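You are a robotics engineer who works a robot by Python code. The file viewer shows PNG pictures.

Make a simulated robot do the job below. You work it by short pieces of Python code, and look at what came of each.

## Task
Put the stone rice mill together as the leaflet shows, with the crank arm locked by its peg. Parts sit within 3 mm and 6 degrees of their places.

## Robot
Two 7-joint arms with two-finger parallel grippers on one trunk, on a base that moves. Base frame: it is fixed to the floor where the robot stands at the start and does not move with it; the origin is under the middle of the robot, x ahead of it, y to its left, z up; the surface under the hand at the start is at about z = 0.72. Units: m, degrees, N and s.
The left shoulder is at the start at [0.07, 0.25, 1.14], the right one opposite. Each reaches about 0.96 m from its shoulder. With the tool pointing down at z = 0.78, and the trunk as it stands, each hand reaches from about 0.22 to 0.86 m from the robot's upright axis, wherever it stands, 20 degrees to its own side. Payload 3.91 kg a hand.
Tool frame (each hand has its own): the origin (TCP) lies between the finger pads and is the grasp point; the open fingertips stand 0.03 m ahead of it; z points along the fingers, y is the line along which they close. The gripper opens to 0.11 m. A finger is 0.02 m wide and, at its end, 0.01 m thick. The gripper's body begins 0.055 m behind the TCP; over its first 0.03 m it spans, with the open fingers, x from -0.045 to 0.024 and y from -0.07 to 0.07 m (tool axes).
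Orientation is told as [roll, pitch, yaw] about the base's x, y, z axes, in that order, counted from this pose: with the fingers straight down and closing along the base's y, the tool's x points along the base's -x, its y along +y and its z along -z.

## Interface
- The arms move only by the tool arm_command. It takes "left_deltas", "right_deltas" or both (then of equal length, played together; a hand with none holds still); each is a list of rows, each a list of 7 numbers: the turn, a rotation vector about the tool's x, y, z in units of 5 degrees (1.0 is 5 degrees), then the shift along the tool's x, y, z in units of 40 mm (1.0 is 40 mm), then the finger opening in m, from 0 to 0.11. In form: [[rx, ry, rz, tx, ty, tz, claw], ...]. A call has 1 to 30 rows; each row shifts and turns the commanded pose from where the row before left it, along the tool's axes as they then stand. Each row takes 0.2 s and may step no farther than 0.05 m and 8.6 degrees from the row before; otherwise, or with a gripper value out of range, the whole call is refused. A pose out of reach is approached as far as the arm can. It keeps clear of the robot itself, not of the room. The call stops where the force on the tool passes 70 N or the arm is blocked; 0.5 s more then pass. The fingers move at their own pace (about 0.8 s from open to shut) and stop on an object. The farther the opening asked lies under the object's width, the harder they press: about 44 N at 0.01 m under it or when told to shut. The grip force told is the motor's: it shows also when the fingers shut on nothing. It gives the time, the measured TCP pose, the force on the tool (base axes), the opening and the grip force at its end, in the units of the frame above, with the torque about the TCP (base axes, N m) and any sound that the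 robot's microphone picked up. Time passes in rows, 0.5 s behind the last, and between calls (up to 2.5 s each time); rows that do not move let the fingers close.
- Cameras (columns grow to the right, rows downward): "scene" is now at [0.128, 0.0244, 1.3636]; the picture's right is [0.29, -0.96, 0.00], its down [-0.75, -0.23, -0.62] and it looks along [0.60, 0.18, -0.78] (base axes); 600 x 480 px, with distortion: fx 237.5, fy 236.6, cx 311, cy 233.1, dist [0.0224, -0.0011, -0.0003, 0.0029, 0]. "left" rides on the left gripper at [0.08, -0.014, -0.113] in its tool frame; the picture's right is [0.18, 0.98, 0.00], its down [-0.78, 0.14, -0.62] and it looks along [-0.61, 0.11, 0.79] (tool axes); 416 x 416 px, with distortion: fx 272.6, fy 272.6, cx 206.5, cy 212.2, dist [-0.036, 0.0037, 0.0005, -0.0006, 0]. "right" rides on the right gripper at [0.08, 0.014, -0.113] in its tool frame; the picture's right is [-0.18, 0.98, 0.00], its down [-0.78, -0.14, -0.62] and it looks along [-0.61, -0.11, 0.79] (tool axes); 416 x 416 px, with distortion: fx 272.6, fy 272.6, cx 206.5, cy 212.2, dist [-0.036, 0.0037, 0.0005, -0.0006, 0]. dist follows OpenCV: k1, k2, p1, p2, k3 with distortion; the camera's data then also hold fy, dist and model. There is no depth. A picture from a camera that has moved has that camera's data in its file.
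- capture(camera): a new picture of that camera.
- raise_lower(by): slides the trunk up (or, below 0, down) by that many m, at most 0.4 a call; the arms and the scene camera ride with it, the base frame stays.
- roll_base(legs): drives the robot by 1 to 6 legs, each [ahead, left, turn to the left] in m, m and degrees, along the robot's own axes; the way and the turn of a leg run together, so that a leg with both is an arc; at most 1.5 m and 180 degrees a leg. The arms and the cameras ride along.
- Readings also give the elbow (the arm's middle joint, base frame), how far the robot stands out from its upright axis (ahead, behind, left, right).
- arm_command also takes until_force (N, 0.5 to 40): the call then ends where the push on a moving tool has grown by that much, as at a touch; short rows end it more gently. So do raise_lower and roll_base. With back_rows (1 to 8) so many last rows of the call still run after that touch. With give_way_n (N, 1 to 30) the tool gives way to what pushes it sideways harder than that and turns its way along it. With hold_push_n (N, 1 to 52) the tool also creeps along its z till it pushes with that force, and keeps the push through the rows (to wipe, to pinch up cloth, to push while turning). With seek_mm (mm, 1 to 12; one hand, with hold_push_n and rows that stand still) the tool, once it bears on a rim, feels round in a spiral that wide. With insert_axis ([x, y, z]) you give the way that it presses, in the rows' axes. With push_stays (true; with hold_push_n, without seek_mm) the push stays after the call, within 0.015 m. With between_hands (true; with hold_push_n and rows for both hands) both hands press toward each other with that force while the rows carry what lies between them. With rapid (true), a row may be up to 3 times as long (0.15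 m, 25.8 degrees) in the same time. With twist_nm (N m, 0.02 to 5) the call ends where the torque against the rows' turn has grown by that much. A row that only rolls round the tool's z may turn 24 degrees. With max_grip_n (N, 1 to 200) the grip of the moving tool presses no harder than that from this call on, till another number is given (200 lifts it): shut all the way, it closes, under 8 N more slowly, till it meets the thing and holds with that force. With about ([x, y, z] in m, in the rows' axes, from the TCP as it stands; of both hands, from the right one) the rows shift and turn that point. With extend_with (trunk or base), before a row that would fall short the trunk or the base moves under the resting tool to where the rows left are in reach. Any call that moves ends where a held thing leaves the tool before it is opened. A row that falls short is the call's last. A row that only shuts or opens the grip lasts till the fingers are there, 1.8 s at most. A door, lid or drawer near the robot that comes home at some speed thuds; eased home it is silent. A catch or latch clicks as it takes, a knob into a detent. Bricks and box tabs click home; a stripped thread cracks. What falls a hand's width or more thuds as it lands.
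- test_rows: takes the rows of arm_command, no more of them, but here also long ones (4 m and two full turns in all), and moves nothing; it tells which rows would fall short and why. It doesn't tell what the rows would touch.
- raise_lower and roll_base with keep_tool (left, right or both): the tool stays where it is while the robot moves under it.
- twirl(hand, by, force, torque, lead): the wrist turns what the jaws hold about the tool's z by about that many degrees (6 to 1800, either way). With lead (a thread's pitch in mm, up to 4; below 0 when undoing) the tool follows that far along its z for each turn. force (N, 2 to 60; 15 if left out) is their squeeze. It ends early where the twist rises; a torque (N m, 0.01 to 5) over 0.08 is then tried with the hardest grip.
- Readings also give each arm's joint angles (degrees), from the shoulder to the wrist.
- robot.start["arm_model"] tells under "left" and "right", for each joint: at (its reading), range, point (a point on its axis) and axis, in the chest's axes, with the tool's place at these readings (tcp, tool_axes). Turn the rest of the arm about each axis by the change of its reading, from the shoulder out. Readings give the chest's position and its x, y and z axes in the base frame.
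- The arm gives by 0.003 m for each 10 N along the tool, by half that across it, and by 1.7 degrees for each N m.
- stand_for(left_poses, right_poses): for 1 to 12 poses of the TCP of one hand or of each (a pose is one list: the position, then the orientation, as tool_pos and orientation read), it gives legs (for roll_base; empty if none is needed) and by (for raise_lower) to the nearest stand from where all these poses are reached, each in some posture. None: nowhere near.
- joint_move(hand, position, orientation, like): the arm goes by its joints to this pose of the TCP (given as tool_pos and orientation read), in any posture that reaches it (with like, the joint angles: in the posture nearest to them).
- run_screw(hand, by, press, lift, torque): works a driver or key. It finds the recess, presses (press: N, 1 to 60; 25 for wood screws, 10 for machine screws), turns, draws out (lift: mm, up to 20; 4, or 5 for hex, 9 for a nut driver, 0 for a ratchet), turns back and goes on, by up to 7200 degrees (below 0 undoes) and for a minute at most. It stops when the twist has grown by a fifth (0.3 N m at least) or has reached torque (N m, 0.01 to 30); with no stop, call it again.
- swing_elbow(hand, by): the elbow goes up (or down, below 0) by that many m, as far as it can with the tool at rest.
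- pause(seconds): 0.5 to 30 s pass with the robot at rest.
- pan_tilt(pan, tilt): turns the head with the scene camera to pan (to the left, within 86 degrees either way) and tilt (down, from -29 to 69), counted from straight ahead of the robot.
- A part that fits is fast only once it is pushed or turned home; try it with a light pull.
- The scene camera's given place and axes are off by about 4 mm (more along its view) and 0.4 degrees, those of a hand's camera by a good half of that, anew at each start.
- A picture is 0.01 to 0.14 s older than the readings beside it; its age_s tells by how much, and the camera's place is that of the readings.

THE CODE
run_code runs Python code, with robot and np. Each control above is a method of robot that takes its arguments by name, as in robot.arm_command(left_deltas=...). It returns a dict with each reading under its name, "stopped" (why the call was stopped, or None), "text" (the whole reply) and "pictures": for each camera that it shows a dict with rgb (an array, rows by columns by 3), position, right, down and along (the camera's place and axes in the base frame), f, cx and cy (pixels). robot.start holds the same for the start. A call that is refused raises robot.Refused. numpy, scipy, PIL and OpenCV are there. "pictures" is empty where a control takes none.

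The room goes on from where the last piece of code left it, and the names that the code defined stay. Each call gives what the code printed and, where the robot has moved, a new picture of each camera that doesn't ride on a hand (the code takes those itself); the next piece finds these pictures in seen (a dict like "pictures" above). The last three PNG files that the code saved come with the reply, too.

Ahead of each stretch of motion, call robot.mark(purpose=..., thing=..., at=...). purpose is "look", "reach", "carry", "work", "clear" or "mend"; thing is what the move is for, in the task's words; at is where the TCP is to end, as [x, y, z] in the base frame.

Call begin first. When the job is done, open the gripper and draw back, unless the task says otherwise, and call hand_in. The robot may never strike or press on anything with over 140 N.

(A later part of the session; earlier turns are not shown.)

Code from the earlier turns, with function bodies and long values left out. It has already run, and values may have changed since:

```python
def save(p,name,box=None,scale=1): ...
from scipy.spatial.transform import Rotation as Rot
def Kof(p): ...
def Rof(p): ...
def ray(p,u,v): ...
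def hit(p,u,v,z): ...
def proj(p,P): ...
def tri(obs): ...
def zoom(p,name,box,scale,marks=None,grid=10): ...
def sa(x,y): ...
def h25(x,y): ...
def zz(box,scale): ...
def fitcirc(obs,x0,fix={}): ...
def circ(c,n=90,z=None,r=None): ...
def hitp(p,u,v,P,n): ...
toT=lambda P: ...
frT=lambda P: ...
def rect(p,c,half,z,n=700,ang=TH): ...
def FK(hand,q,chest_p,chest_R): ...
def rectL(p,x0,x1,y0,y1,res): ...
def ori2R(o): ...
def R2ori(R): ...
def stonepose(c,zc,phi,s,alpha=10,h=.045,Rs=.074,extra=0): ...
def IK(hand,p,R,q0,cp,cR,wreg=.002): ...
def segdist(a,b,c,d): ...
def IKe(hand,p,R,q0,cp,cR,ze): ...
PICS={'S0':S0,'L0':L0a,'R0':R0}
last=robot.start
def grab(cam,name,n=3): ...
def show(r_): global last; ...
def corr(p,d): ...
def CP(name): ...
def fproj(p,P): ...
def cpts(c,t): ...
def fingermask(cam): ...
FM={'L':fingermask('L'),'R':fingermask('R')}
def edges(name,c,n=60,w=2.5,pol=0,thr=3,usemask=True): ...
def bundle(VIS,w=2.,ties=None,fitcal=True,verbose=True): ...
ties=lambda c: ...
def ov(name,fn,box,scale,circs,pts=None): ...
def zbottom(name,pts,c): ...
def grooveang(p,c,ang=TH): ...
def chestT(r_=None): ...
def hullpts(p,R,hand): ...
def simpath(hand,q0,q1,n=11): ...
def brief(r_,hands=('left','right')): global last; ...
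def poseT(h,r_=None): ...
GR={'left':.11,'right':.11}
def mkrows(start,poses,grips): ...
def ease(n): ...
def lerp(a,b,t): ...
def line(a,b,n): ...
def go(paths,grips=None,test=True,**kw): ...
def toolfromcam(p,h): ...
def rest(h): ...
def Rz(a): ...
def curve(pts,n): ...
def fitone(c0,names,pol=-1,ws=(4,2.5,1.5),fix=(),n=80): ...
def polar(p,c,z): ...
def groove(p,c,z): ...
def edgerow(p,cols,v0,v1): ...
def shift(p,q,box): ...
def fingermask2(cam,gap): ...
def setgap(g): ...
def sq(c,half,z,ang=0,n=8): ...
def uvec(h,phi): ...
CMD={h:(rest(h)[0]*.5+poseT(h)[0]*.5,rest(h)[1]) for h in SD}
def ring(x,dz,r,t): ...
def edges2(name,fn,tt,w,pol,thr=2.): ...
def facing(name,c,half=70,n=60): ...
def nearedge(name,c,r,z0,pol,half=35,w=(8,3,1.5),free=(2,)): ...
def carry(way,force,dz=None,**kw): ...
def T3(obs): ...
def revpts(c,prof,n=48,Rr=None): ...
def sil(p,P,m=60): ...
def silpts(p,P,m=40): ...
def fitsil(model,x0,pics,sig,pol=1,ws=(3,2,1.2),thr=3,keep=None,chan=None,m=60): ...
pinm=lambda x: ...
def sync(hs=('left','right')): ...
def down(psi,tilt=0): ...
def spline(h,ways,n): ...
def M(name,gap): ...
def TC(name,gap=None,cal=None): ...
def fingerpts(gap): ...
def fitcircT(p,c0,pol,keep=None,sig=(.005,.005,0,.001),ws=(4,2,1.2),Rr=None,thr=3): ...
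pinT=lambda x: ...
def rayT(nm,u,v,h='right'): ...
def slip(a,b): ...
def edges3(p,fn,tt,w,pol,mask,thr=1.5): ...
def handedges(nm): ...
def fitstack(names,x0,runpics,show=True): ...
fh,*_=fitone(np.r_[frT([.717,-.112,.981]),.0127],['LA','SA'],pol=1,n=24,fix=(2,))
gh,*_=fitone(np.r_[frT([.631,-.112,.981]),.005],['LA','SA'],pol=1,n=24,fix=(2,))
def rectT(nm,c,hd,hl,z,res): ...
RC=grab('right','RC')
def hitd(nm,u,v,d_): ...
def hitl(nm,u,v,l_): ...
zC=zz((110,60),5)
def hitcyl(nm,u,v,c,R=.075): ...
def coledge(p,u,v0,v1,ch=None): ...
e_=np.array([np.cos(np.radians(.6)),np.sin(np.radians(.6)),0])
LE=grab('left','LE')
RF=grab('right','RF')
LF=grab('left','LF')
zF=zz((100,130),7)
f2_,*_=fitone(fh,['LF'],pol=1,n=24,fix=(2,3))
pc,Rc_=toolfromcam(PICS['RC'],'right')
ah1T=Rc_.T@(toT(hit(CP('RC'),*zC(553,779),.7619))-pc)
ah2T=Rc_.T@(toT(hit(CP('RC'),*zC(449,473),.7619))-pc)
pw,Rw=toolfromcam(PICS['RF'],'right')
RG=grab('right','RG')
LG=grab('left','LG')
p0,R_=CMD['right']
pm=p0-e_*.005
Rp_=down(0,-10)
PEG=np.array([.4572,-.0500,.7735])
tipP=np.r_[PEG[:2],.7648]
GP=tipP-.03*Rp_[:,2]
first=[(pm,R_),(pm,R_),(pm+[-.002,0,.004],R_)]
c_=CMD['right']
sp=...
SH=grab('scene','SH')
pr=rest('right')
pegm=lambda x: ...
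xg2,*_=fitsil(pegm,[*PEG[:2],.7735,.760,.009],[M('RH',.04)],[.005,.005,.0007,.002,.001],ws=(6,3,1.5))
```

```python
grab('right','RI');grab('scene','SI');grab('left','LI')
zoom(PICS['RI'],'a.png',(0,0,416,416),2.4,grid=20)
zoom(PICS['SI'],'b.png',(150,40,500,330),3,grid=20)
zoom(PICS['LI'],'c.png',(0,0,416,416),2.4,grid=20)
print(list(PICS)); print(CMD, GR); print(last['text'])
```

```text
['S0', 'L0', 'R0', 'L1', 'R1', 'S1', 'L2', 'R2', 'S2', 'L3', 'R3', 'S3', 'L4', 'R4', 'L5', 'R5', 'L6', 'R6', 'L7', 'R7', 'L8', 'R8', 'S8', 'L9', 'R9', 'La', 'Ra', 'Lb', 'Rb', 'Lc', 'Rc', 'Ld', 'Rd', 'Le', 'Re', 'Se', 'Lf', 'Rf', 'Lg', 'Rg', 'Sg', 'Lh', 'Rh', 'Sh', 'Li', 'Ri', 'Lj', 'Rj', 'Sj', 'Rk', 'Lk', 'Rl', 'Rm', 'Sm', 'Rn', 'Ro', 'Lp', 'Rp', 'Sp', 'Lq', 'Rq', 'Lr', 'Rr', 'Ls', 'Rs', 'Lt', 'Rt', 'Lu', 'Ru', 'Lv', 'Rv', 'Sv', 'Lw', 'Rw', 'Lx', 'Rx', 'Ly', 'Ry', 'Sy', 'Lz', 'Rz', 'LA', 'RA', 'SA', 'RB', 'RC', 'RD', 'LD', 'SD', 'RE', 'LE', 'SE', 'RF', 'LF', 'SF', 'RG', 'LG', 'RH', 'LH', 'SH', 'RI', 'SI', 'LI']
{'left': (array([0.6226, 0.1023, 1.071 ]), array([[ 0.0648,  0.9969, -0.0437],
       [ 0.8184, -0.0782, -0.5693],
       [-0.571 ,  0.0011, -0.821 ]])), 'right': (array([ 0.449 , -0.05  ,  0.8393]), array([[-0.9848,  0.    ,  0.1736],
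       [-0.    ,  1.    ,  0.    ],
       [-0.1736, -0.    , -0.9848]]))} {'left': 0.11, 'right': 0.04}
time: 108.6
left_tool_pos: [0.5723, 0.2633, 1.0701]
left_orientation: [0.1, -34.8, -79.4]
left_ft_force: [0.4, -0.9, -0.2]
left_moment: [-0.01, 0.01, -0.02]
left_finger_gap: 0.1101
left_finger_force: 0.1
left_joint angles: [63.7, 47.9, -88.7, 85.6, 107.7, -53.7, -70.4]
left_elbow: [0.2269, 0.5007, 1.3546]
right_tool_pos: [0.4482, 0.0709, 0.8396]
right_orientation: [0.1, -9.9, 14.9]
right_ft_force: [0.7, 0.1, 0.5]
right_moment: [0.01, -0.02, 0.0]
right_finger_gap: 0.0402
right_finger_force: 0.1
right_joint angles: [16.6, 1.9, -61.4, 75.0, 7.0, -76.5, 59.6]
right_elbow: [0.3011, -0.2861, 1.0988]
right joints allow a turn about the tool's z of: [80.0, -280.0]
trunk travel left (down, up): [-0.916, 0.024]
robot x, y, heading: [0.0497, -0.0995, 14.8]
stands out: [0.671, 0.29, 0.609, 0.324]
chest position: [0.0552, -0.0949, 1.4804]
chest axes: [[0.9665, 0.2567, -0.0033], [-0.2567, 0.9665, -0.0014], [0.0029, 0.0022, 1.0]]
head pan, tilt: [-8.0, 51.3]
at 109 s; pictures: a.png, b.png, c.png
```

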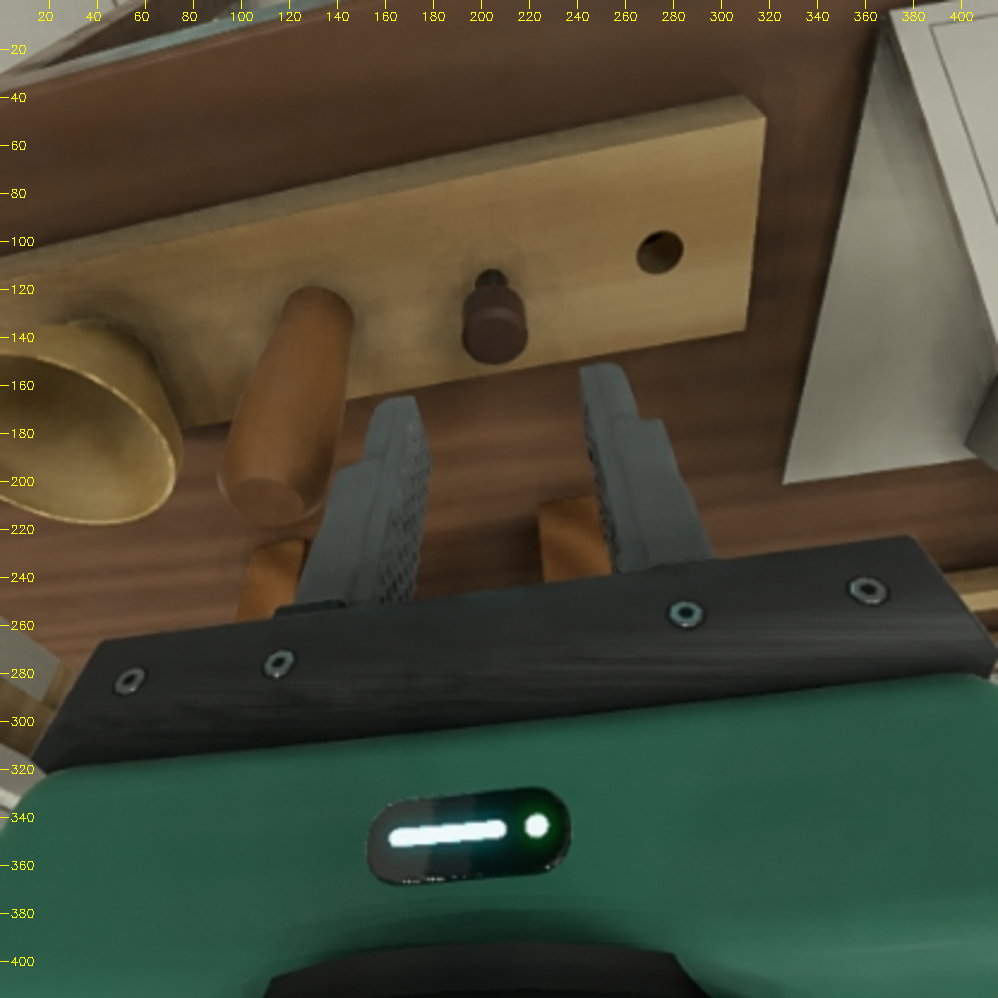

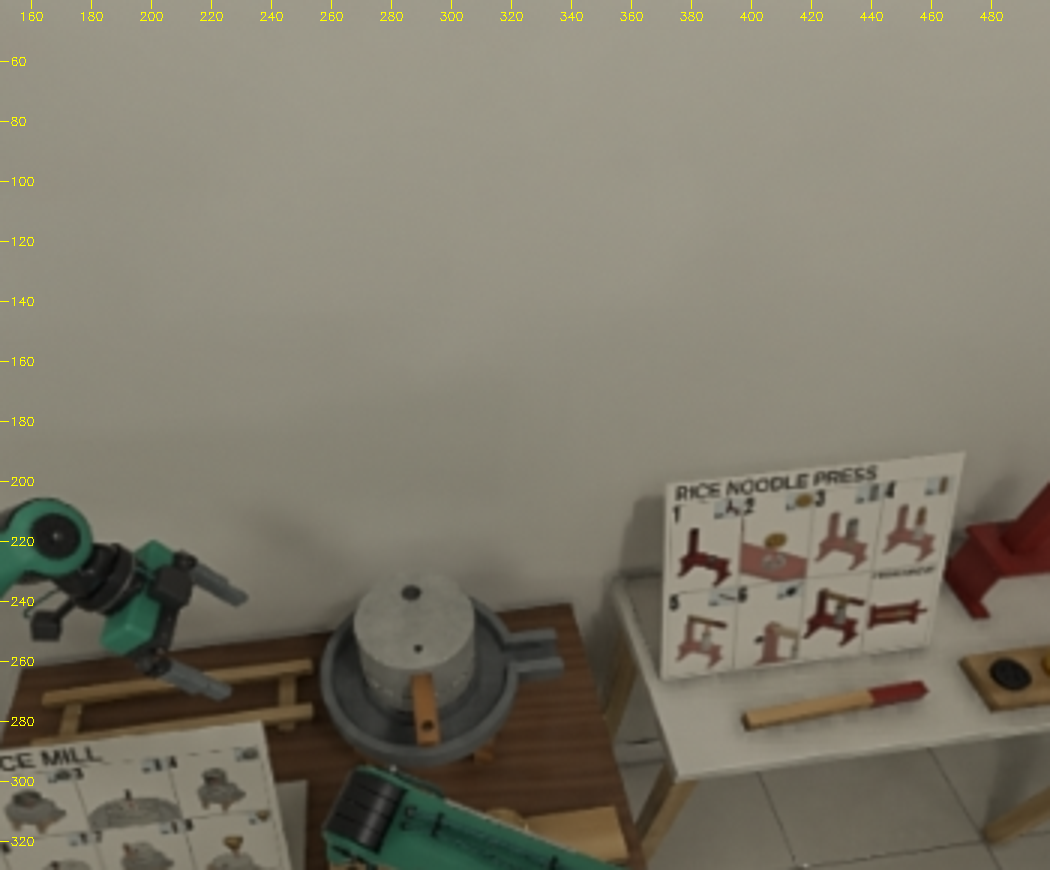

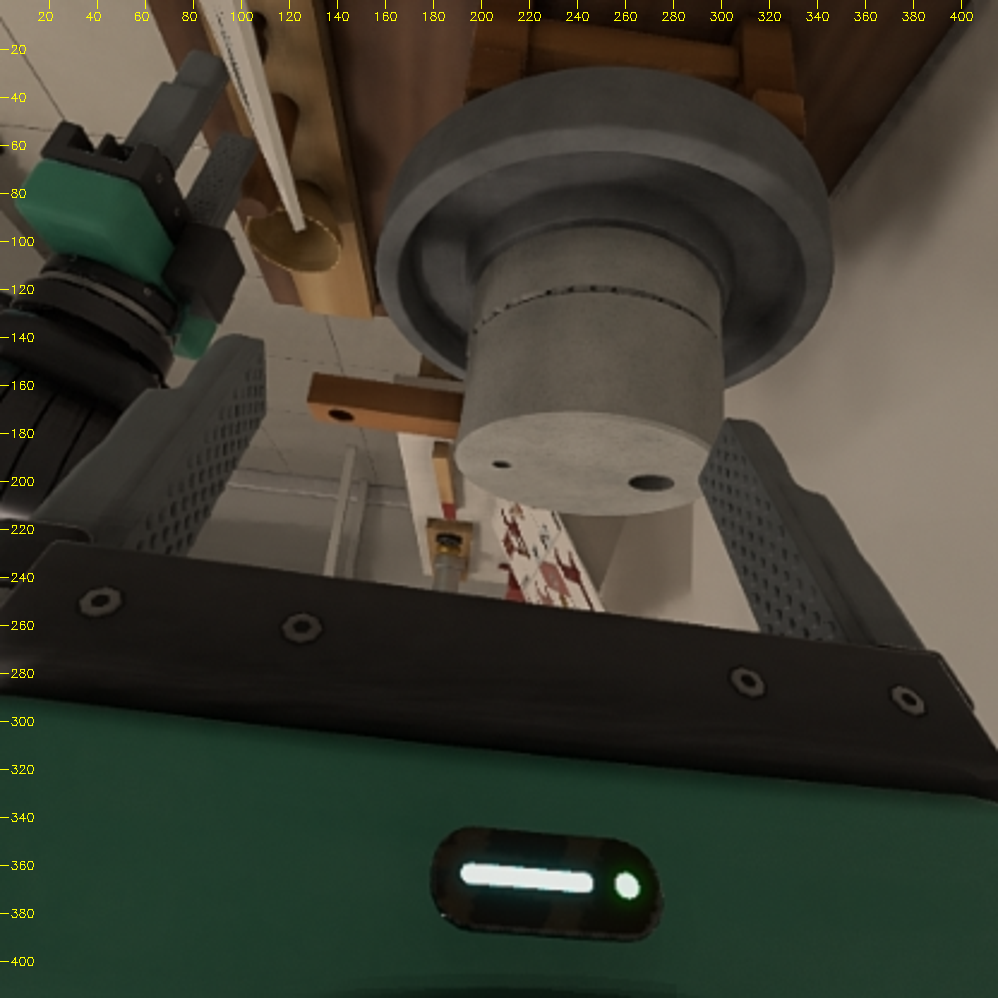

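```python
p=TC('RI',0.0402)
def hitx(p,u,v,x):
    o,d=ray(p,u,v);return o+d*(x-o[0])/d[0]
for u,v in [(256,151),(264,174),(274,174),(295,231),(157,167),(151,190),(139,195),(122,251)]:
    print((u,v),hitx(p,u,v,0.01).round(4))
zoom(PICS['RI'],'a.png',(70,100,240,240),6)
```

```text
(256, 151) [0.01   0.0287 0.0273]
(264, 174) [0.01   0.0288 0.0013]
(274, 174) [ 0.01    0.0335 -0.0002]
(295, 231) [ 0.01    0.0331 -0.0417]
(157, 167) [ 0.01   -0.0301  0.0276]
(151, 190) [ 0.01   -0.0297  0.0027]
(139, 195) [ 0.01   -0.0356 -0.0003]
(122, 251) [ 0.01   -0.0347 -0.0402]
at 109 s; pictures: a.png
```

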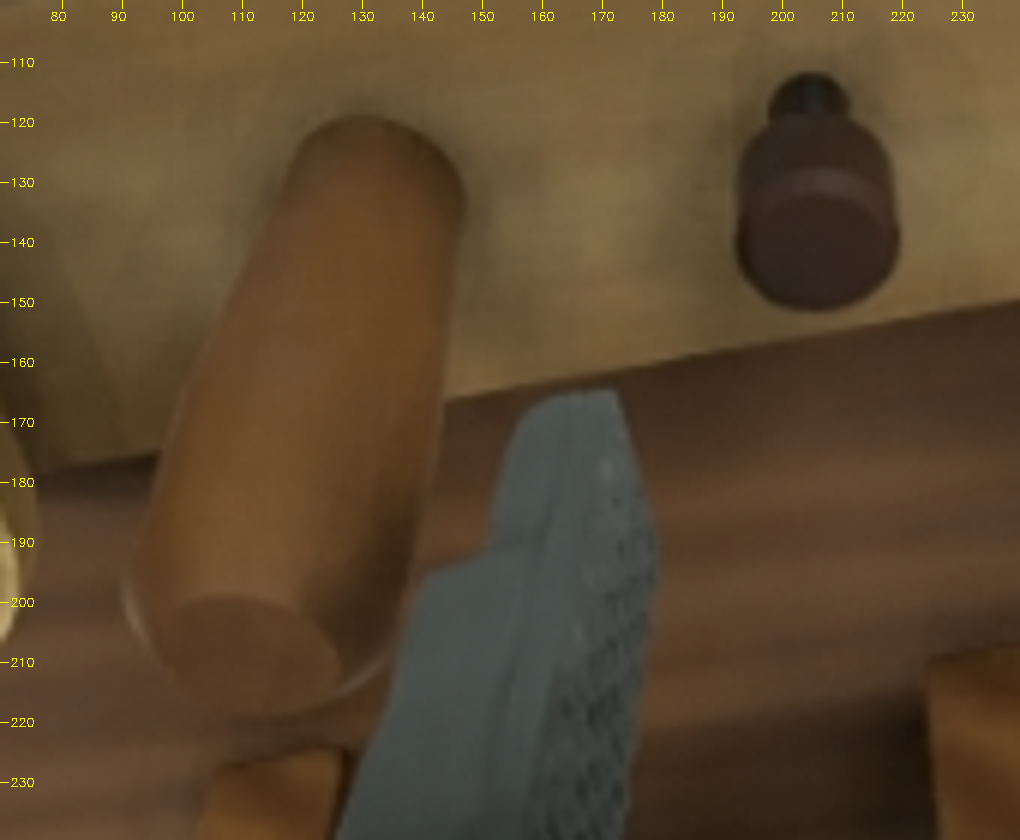

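```python
pr,Rr_=rest('right');print(pr,pr-CMD['right'][0])
off=pr-CMD['right'][0]
tip=np.array([.4586,-.0500,.7637]);tg=tip-.03*Rp_[:,2]-off
robot.mark(purpose='reach',thing='locking peg',at=list(frT(tg)))
path=line(CMD['right'],(tg,Rp_),5)
r=go({'right':path},{'right':[.038,.036,.034,.034,.034]})
grab('right','RJ');zoom(PICS['RJ'],'a.png',(120,100,300,260),5.5)
print(rest('right')[0]+.03*rest('right')[1][:,2])
```

```text
[ 0.4511 -0.0494  0.84  ] [0.0021 0.0006 0.0007]
t 110.7 stopped: None
["right joints allow a turn about the tool's z of: [70.0, -280.0]"]
right pT [ 0.4517 -0.0498  0.7924] oriT [ 0.5 -9.7 -0.4] F_T [-0.7  0.2  0. ] M_T [-0.   -0.01 -0.01] gap 0.0336 0.0
   q [16.6, -0.4, -61.2, 65.3, 6.3, -68.5, 58.9] elb [ 0.217 -0.338  1.1  ] leaflet clr 0.185 chest z 1.48
    right meas-cmd mm [ 0.4  0.8 -0.2] rot [ 0.49  0.3  -0.31]
[ 0.4579 -0.0506  0.7627]
at 111 s; pictures: scene, a.png
```

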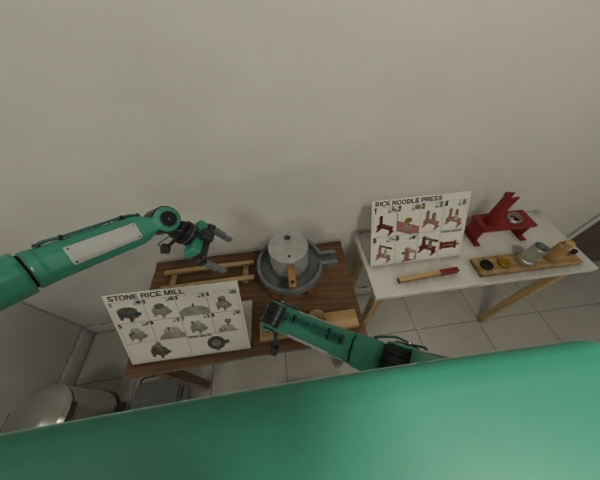

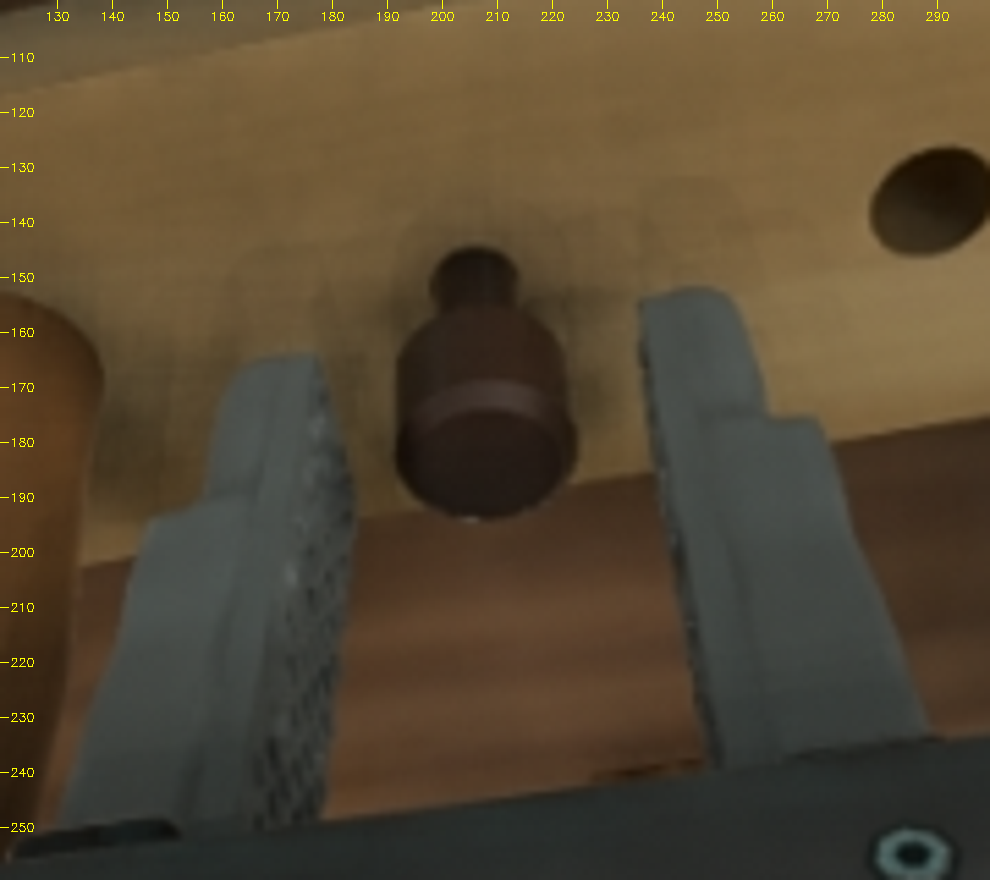

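```python
P_=[CP('RI'),CP('RJ')]
for q,g in zip(P_,(.0402,.0336)): q['mask']=fingermask2('R',g)
for pol in (1,-1):
    x,n_,e=fitsil(pegm,[.4586,-.0508,.7737,.7587,.0095],P_,[.003,.003,.003,.003,.002],pol=pol)
    print(pol,x.round(4),n_,e)
x,n_,e=fitsil(pegm,[.4586,-.0508,.7737,.7587,.0095],P_,[.003,.003,.003,.003,.002],pol=0)
print(x.round(4),n_,e)
pj,Rj=rest('right');print('head top in tool',Rj.T@(np.r_[x[:3]]-pj),'underside',Rj.T@(np.r_[x[:2],x[3]]-pj))
zoom(PICS['RJ'],'a.png',(160,130,260,210),9,silpts(P_[1],pegm(x)))
```

```text
1 [ 0.4593 -0.0515  0.7714  0.758   0.0105] [41, 35] 0.22296638321237158
-1 [ 0.4583 -0.0501  0.7736  0.7575  0.0089] [15, 12] 0.30002092105304706
[ 0.4592 -0.0515  0.7714  0.7585  0.0105] [47, 43] 0.2466955084616613
head top in tool [-0.0027 -0.0008  0.0216] underside [-0.0006 -0.0009  0.0344]
at 111 s; pictures: a.png
```

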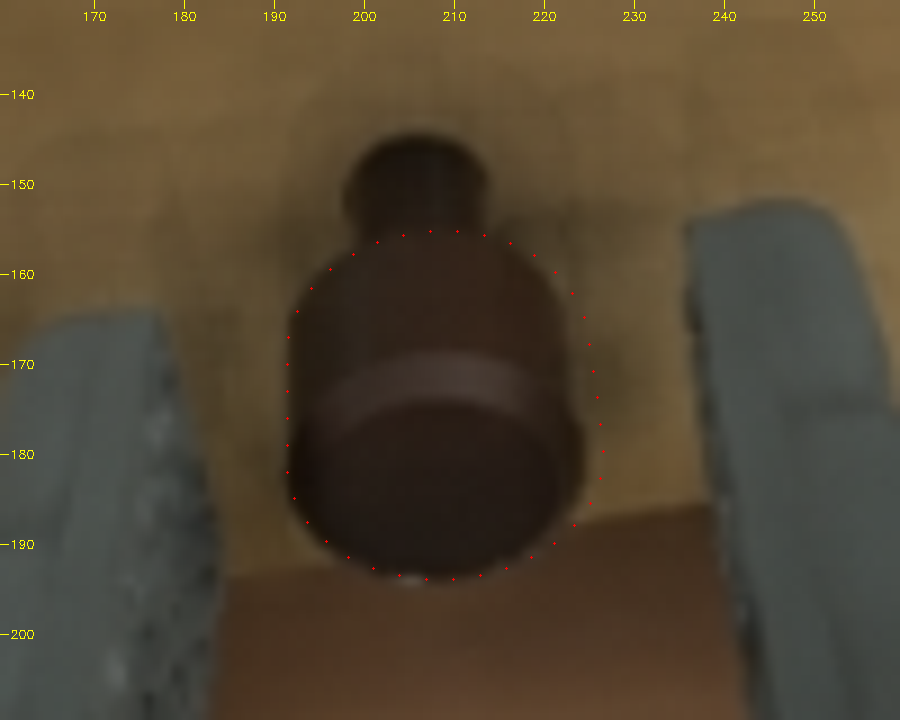

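```python
robot.mark(purpose='reach',thing='locking peg',at=list(frT(CMD['right'][0])))
r=go({'right':[CMD['right']]},{'right':0.0},max_grip_n=45)
grab('right','RK');zoom(PICS['RK'],'a.png',(160,120,260,220),9)
```

```text
t 111.3 stopped: None
["right joints allow a turn about the tool's z of: [70.0, -280.0]"]
right pT [ 0.4514 -0.0498  0.7924] oriT [ 0.4 -9.7 -0.4] F_T [0.1 0.4 0.4] M_T [-0.    0.02 -0.02] gap 0.0185 44.2
   q [16.6, -0.4, -61.2, 65.3, 6.3, -68.6, 58.9] elb [ 0.217 -0.338  1.1  ] leaflet clr 0.185 chest z 1.48
    right meas-cmd mm [ 0.1  0.8 -0.2] rot [ 0.4   0.3  -0.33]
at 111 s; pictures: scene, a.png
```

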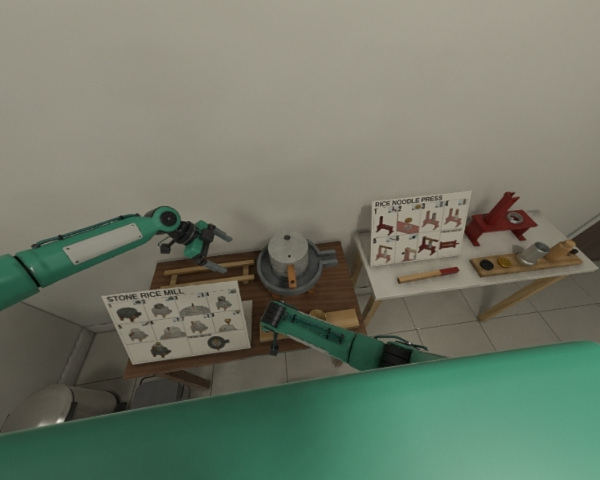

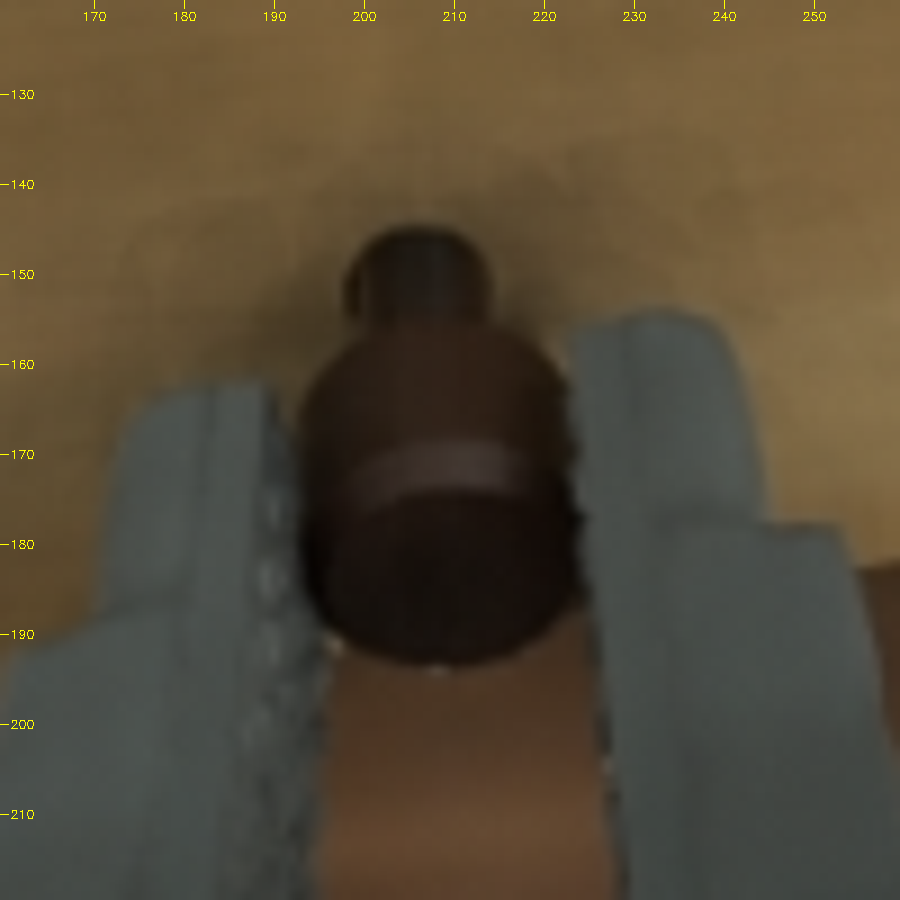

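```python
c0=CMD['right'][0].copy()
hov=np.array([.632-.0063-.001,-.112,1.069])
robot.mark(purpose='carry',thing='locking peg',at=list(frT(hov)))
path=spline('right',[(c0+[0,0,.07],Rp_),(np.array([.468,-.058,1.0]),Rp_),(np.array([.53,-.082,1.072]),Rp_),(np.array([.59,-.103,1.078]),Rp_),(hov,Rp_)],18)
print(np.array([p[0] for p in path]).round(3))
r=go({'right':path})
grab('right','RL');grab('left','LL');grab('scene','SL')
zoom(PICS['RL'],'a.png',(140,80,280,220),7)
zoom(PICS['LL'],'b.png',(130,140,300,260),6)
```

```text
[[ 0.451 -0.051  0.8  ]
 [ 0.451 -0.051  0.82 ]
 [ 0.451 -0.051  0.846]
 [ 0.451 -0.051  0.871]
 [ 0.452 -0.051  0.897]
 [ 0.455 -0.052  0.923]
 [ 0.458 -0.054  0.949]
 [ 0.462 -0.056  0.974]
 [ 0.467 -0.058  0.997]
 [ 0.476 -0.061  1.019]
 [ 0.491 -0.067  1.043]
 [ 0.51  -0.074  1.062]
 [ 0.53  -0.082  1.072]
 [ 0.552 -0.09   1.075]
 [ 0.577 -0.099  1.078]
 [ 0.601 -0.106  1.077]
 [ 0.619 -0.111  1.071]
 [ 0.625 -0.112  1.069]]
t 115.4 stopped: None
["right joints allow a turn about the tool's z of: [90.0, -250.0]"]
right pT [ 0.6254 -0.1132  1.0683] oriT [ 0.4 -9.7 -0.4] F_T [-0.3 -0.  -0.1] M_T [ 0.01 -0.03 -0.01] gap 0.0185 44.0
   q [35.9, 3.8, -45.8, 84.7, 21.6, -100.0, 46.0] elb [ 0.339 -0.372  1.166] leaflet clr 0.333 chest z 1.481
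    right meas-cmd mm [ 0.7 -1.2 -0.7] rot [ 0.4   0.3  -0.33]
at 115 s; pictures: scene, a.png, b.png
```

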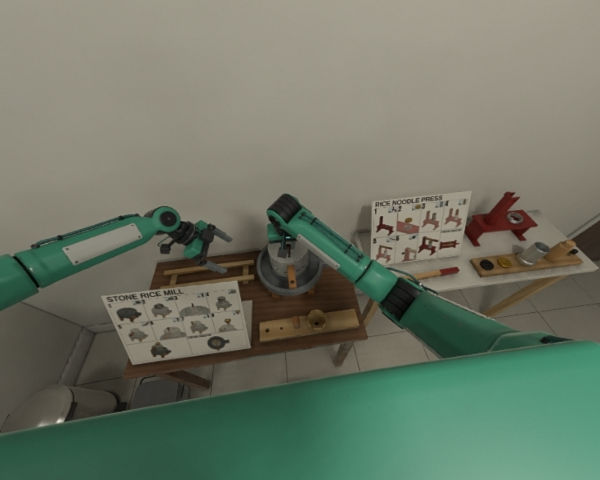

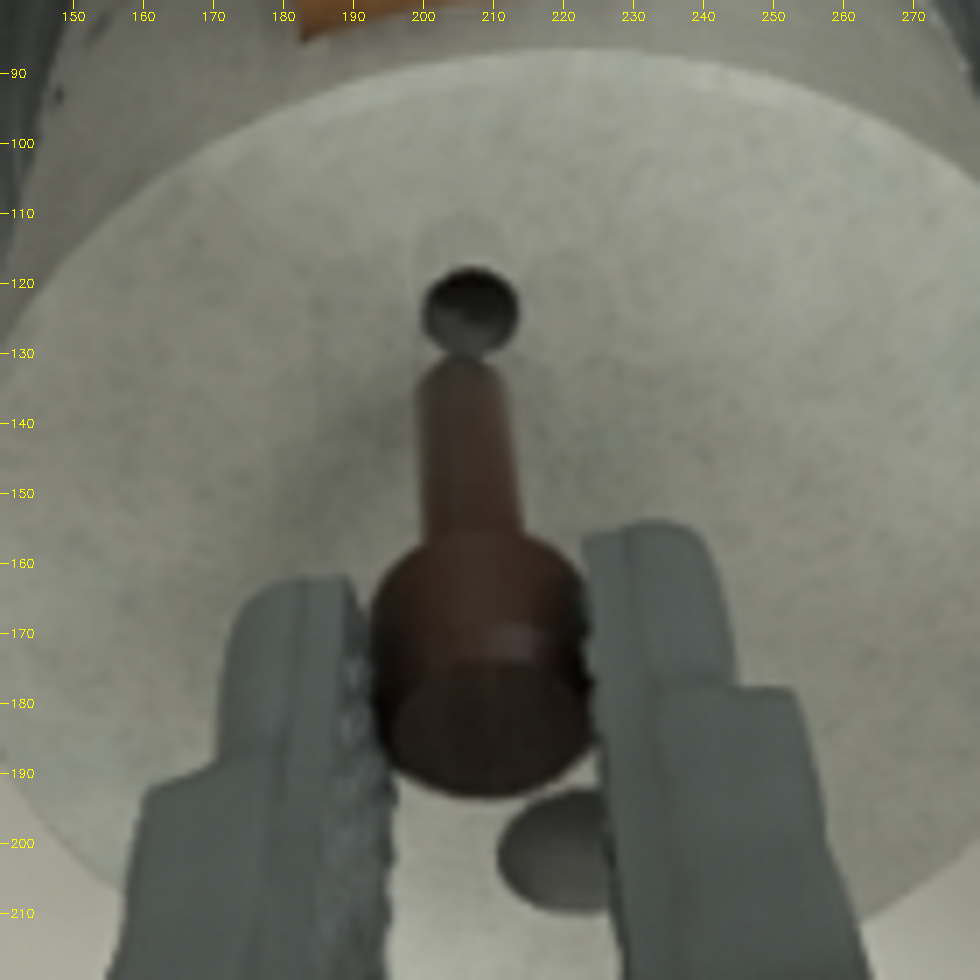

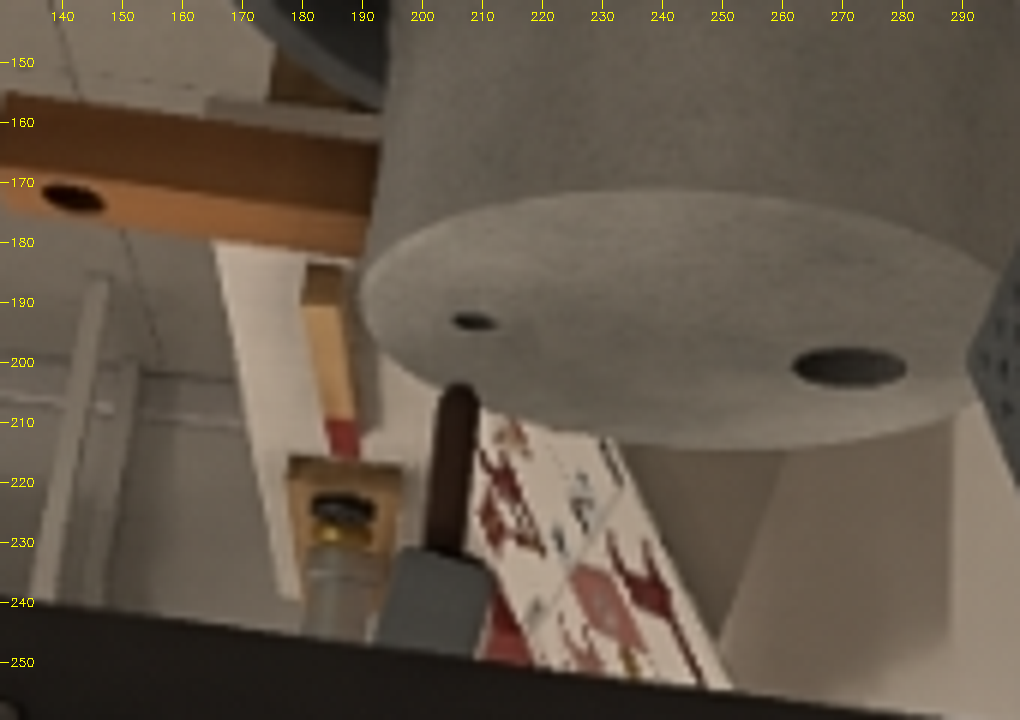

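```python
def CT(nm):
    p=dict(CP(nm))
    for k in('position','right','down','along'): p[k]=toT(np.array(p[k],float))
    return p
pR,pL=CT('RL'),CT('LL')
hR,nR,eR=fitcircT(pR,np.r_[hit(pR,206.7,124,.981),.0049],1,sig=(.005,.005,0,.001),ws=(2,1.5,1.2))
hL,nL,eL=fitcircT(pL,np.r_[hit(pL,208.7,193.3,.981),.0049],1,sig=(.005,.005,0,.001),ws=(1.5,1.2))
print(hR.round(4),nR,eR,hL.round(4),nL,eL)
print('tri',tri([(pR,*fproj(pR,hR[None,:3])[0]),(pL,*fproj(pL,hL[None,:3])[0])]))
# shift the left camera so that both see the hole at one place
pL2=dict(pL,position=pL['position']+(hR[:3]-hL[:3]))
def shaft(x):
    Rr=Rot.from_rotvec([x[4],x[5],0]).as_matrix()
    return revpts(np.array(x[:3]),[(0,x[3]-x[6]),(x[7],x[3]),(.05,x[3])],48,Rr)
kp=lambda k,u,v:(131<v<153) if k==0 else (v<229)
x0=np.r_[tri([(pR,205.5,134),(pL2,206.2,204.5)])[0],.0045,0,0,.0015,.003];print(x0)
x,n_,e=fitsil(shaft,x0,[pR,pL2],[.003,.003,.003,.0005,.05,.05,.001,.002],pol=1,keep=kp,m=120,ws=(2,1.5,1.2))
print(x.round(4),np.degrees(x[4:6]),n_,e,'tip-hole',((x[:3]-hR[:3])*1000).round(2))
zoom(PICS['RL'],'a.png',(180,110,240,170),14,np.vstack([silpts(pR,shaft(x),80),fproj(pR,revpts(hR[:3],[(0,hR[3])],16))]))
zoom(PICS['LL'],'b.png',(180,180,240,240),14,np.vstack([silpts(pL2,shaft(x),80),fproj(pL2,revpts(hR[:3],[(0,hR[3])],16))]))
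print(rest('right'))
```

```text
[ 0.632  -0.1121  0.981   0.0053] [54] 0.17681694633996903 [ 0.6327 -0.1114  0.981   0.0049] [60] 0.17908929428313808
tri (array([ 0.6325, -0.1121,  0.9806]), [0.0002, 0.0002])
[ 0.6304 -0.1133  0.9969  0.0045  0.      0.      0.0015  0.003 ]
[ 0.6305 -0.1135  0.9965  0.0046 -0.008   0.0019  0.0016  0.0032] [-0.4556  0.1084] [45, 77] 0.1821287353074893 tip-hole [-1.47 -1.41 15.47]
(array([ 0.6257, -0.1125,  1.0685]), array([[-0.9856,  0.0072,  0.1689],
       [ 0.0083,  0.9999,  0.0059],
       [-0.1689,  0.0072, -0.9856]]))
at 115 s; pictures: a.png, b.png
```

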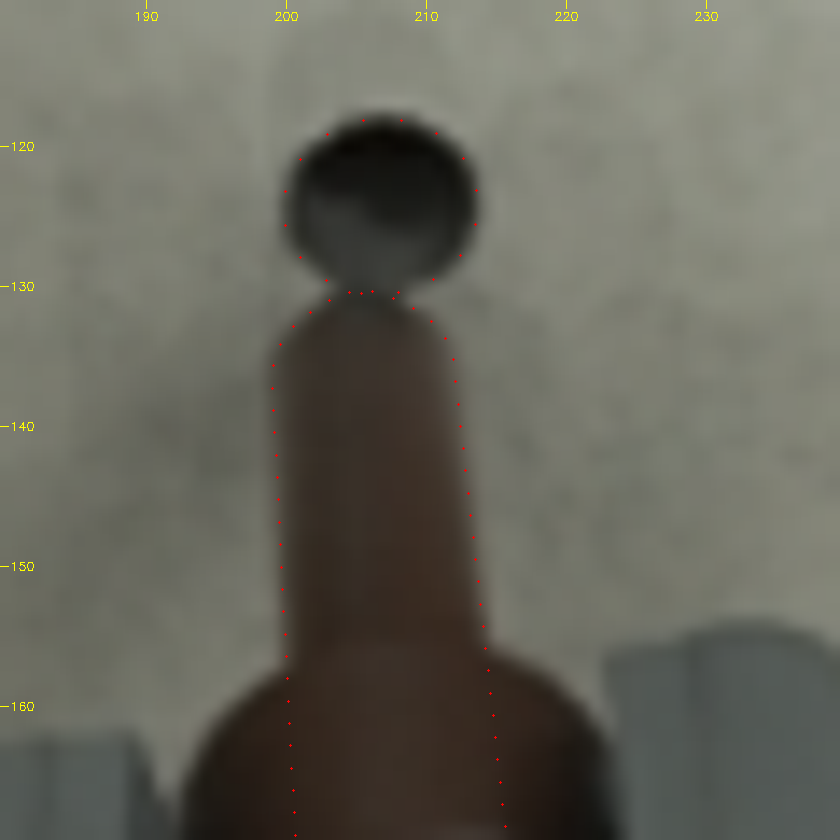

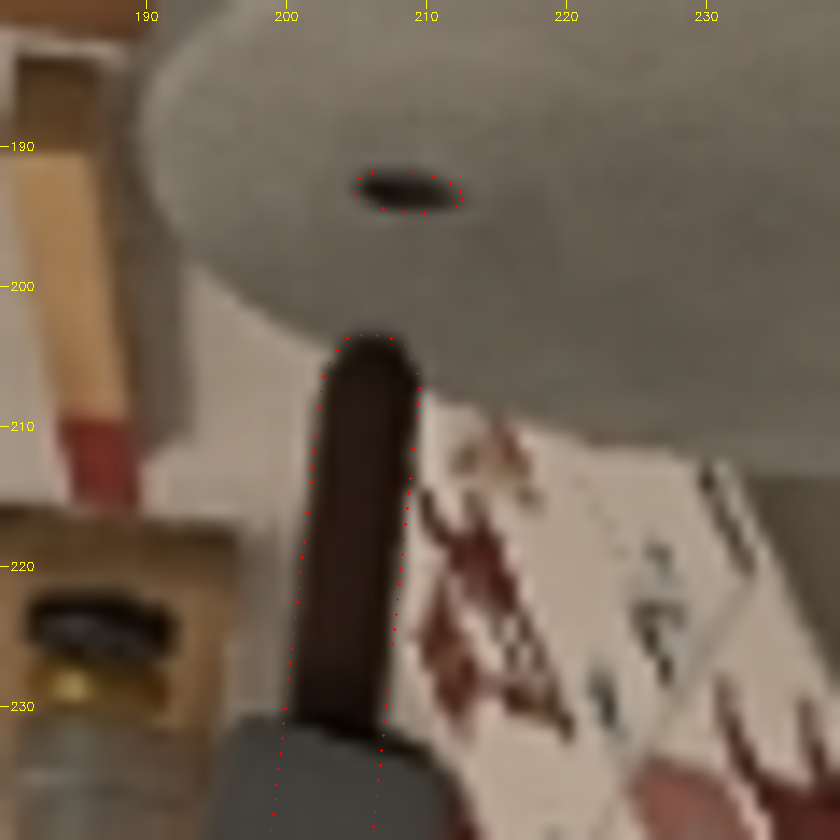

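```python
c0=CMD['right'][0].copy();c1=c0+[.0015,.0014,0]
robot.mark(purpose='carry',thing='locking peg',at=list(frT(c1+[0,0,-.0535])))
path=[(c1+[0,0,-dz],Rp_) for dz in (.006,.012,.018,.024,.030,.036,.042,.048,.053,.057)]
r=go({'right':path},until_force=7)
print('sunk',(c0[2]-.0007-poseT('right')[0][2])*1000, r['text'][-300:])
grab('right','RM');grab('left','LM')
zoom(PICS['RM'],'a.png',(140,80,280,220),7)
zoom(PICS['LM'],'b.png',(130,140,300,260),6)
```

```text
t 118.2 stopped: None
["right joints allow a turn about the tool's z of: [90.0, -250.0]"]
right pT [ 0.6275 -0.111   1.0136] oriT [ 0.2 -9.7 -0.5] F_T [-1.6 -0.9  2.5] M_T [-0.04  0.01  0.03] gap 0.0185 44.0
   q [34.3, 3.7, -47.9, 78.4, 20.6, -92.5, 45.6] elb [ 0.329 -0.371  1.159] leaflet clr 0.289 chest z 1.481
    right meas-cmd mm [ 1.3 -0.4  1.6] rot [ 0.2   0.3  -0.47]
sunk 54.700000000000195  -250.0]
trunk travel left (down, up): [-0.916, 0.024]
robot x, y, heading: [0.0497, -0.0995, 14.8]
stands out: [0.671, 0.29, 0.609, 0.34]
chest position: [0.0554, -0.0953, 1.4814]
chest axes: [[0.9665, 0.2566, -0.0037], [-0.2566, 0.9665, -0.0012], [0.0033, 0.0021, 1.0]]
head pan, tilt: [-8.0, 51.3]
at 118 s; pictures: scene, a.png, b.png
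```

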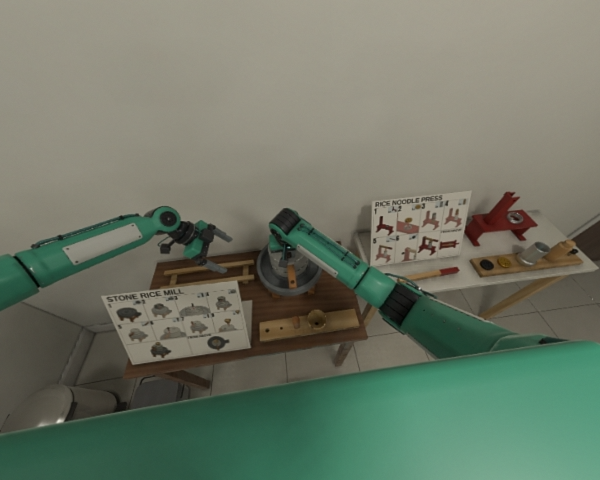

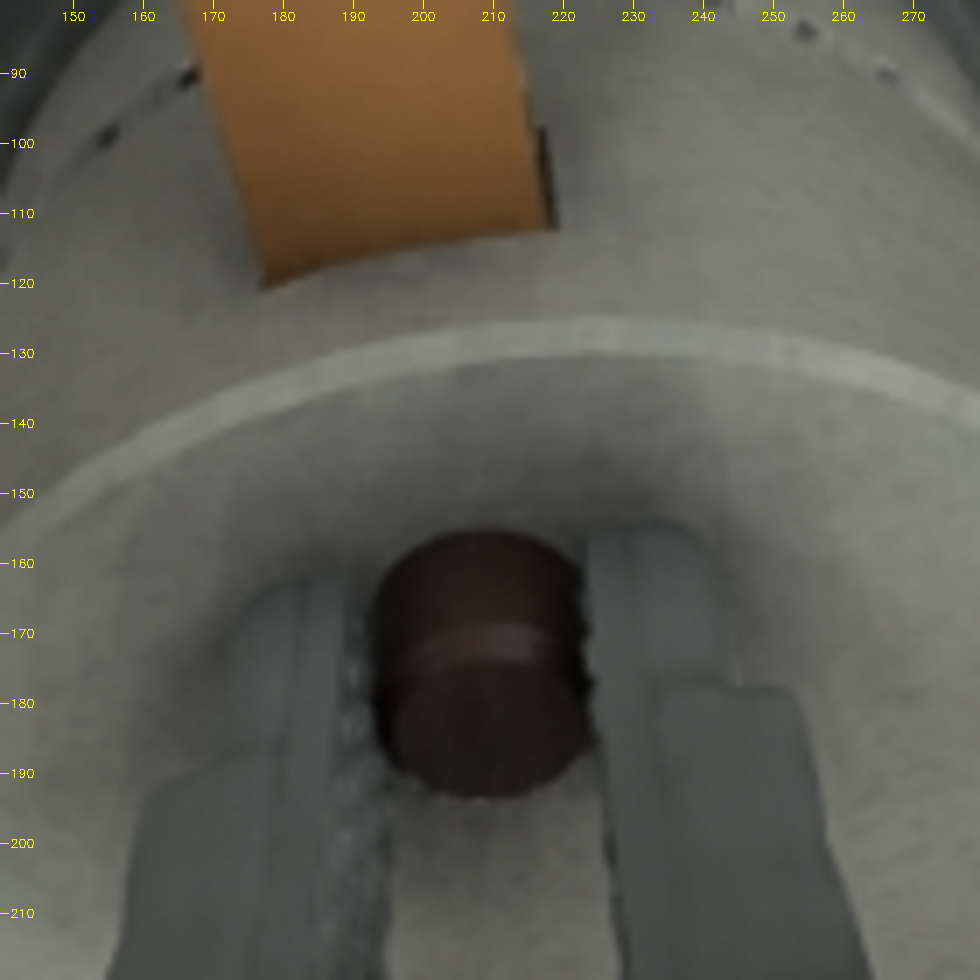

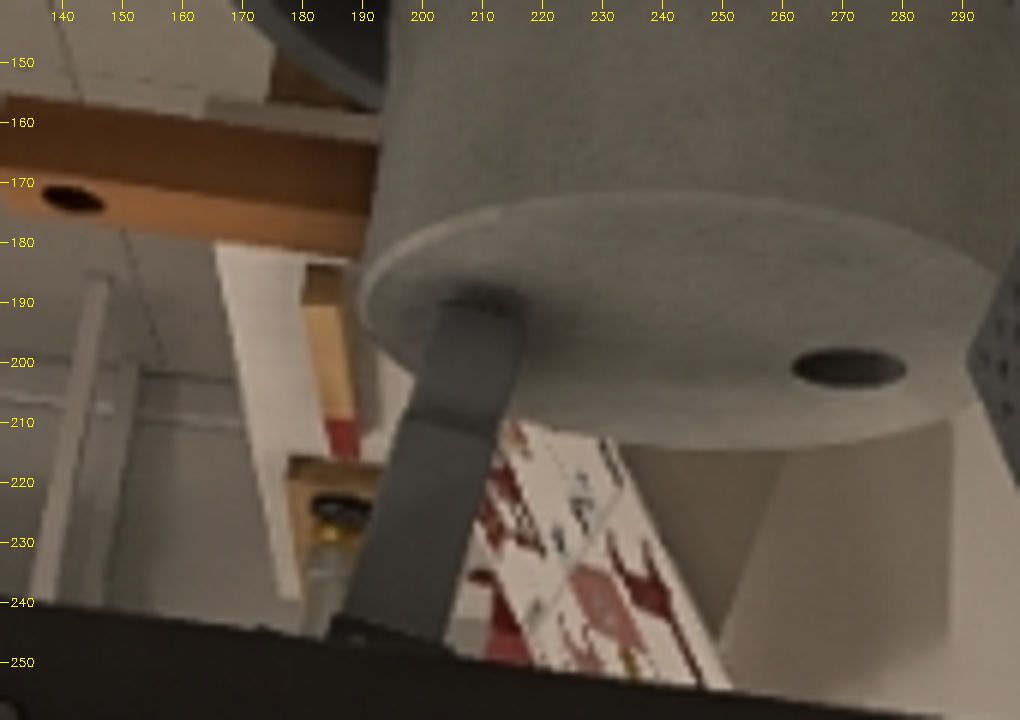

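```python
zoom(PICS['LI'],'a.png',(180,70,320,220),7)
zoom(PICS['RL'],'b.png',(90,0,330,240),4.2)
zoom(PICS['RM'],'c.png',(60,0,360,240),3.4)
```

```text
at 118 s; pictures: a.png, b.png, c.png
```

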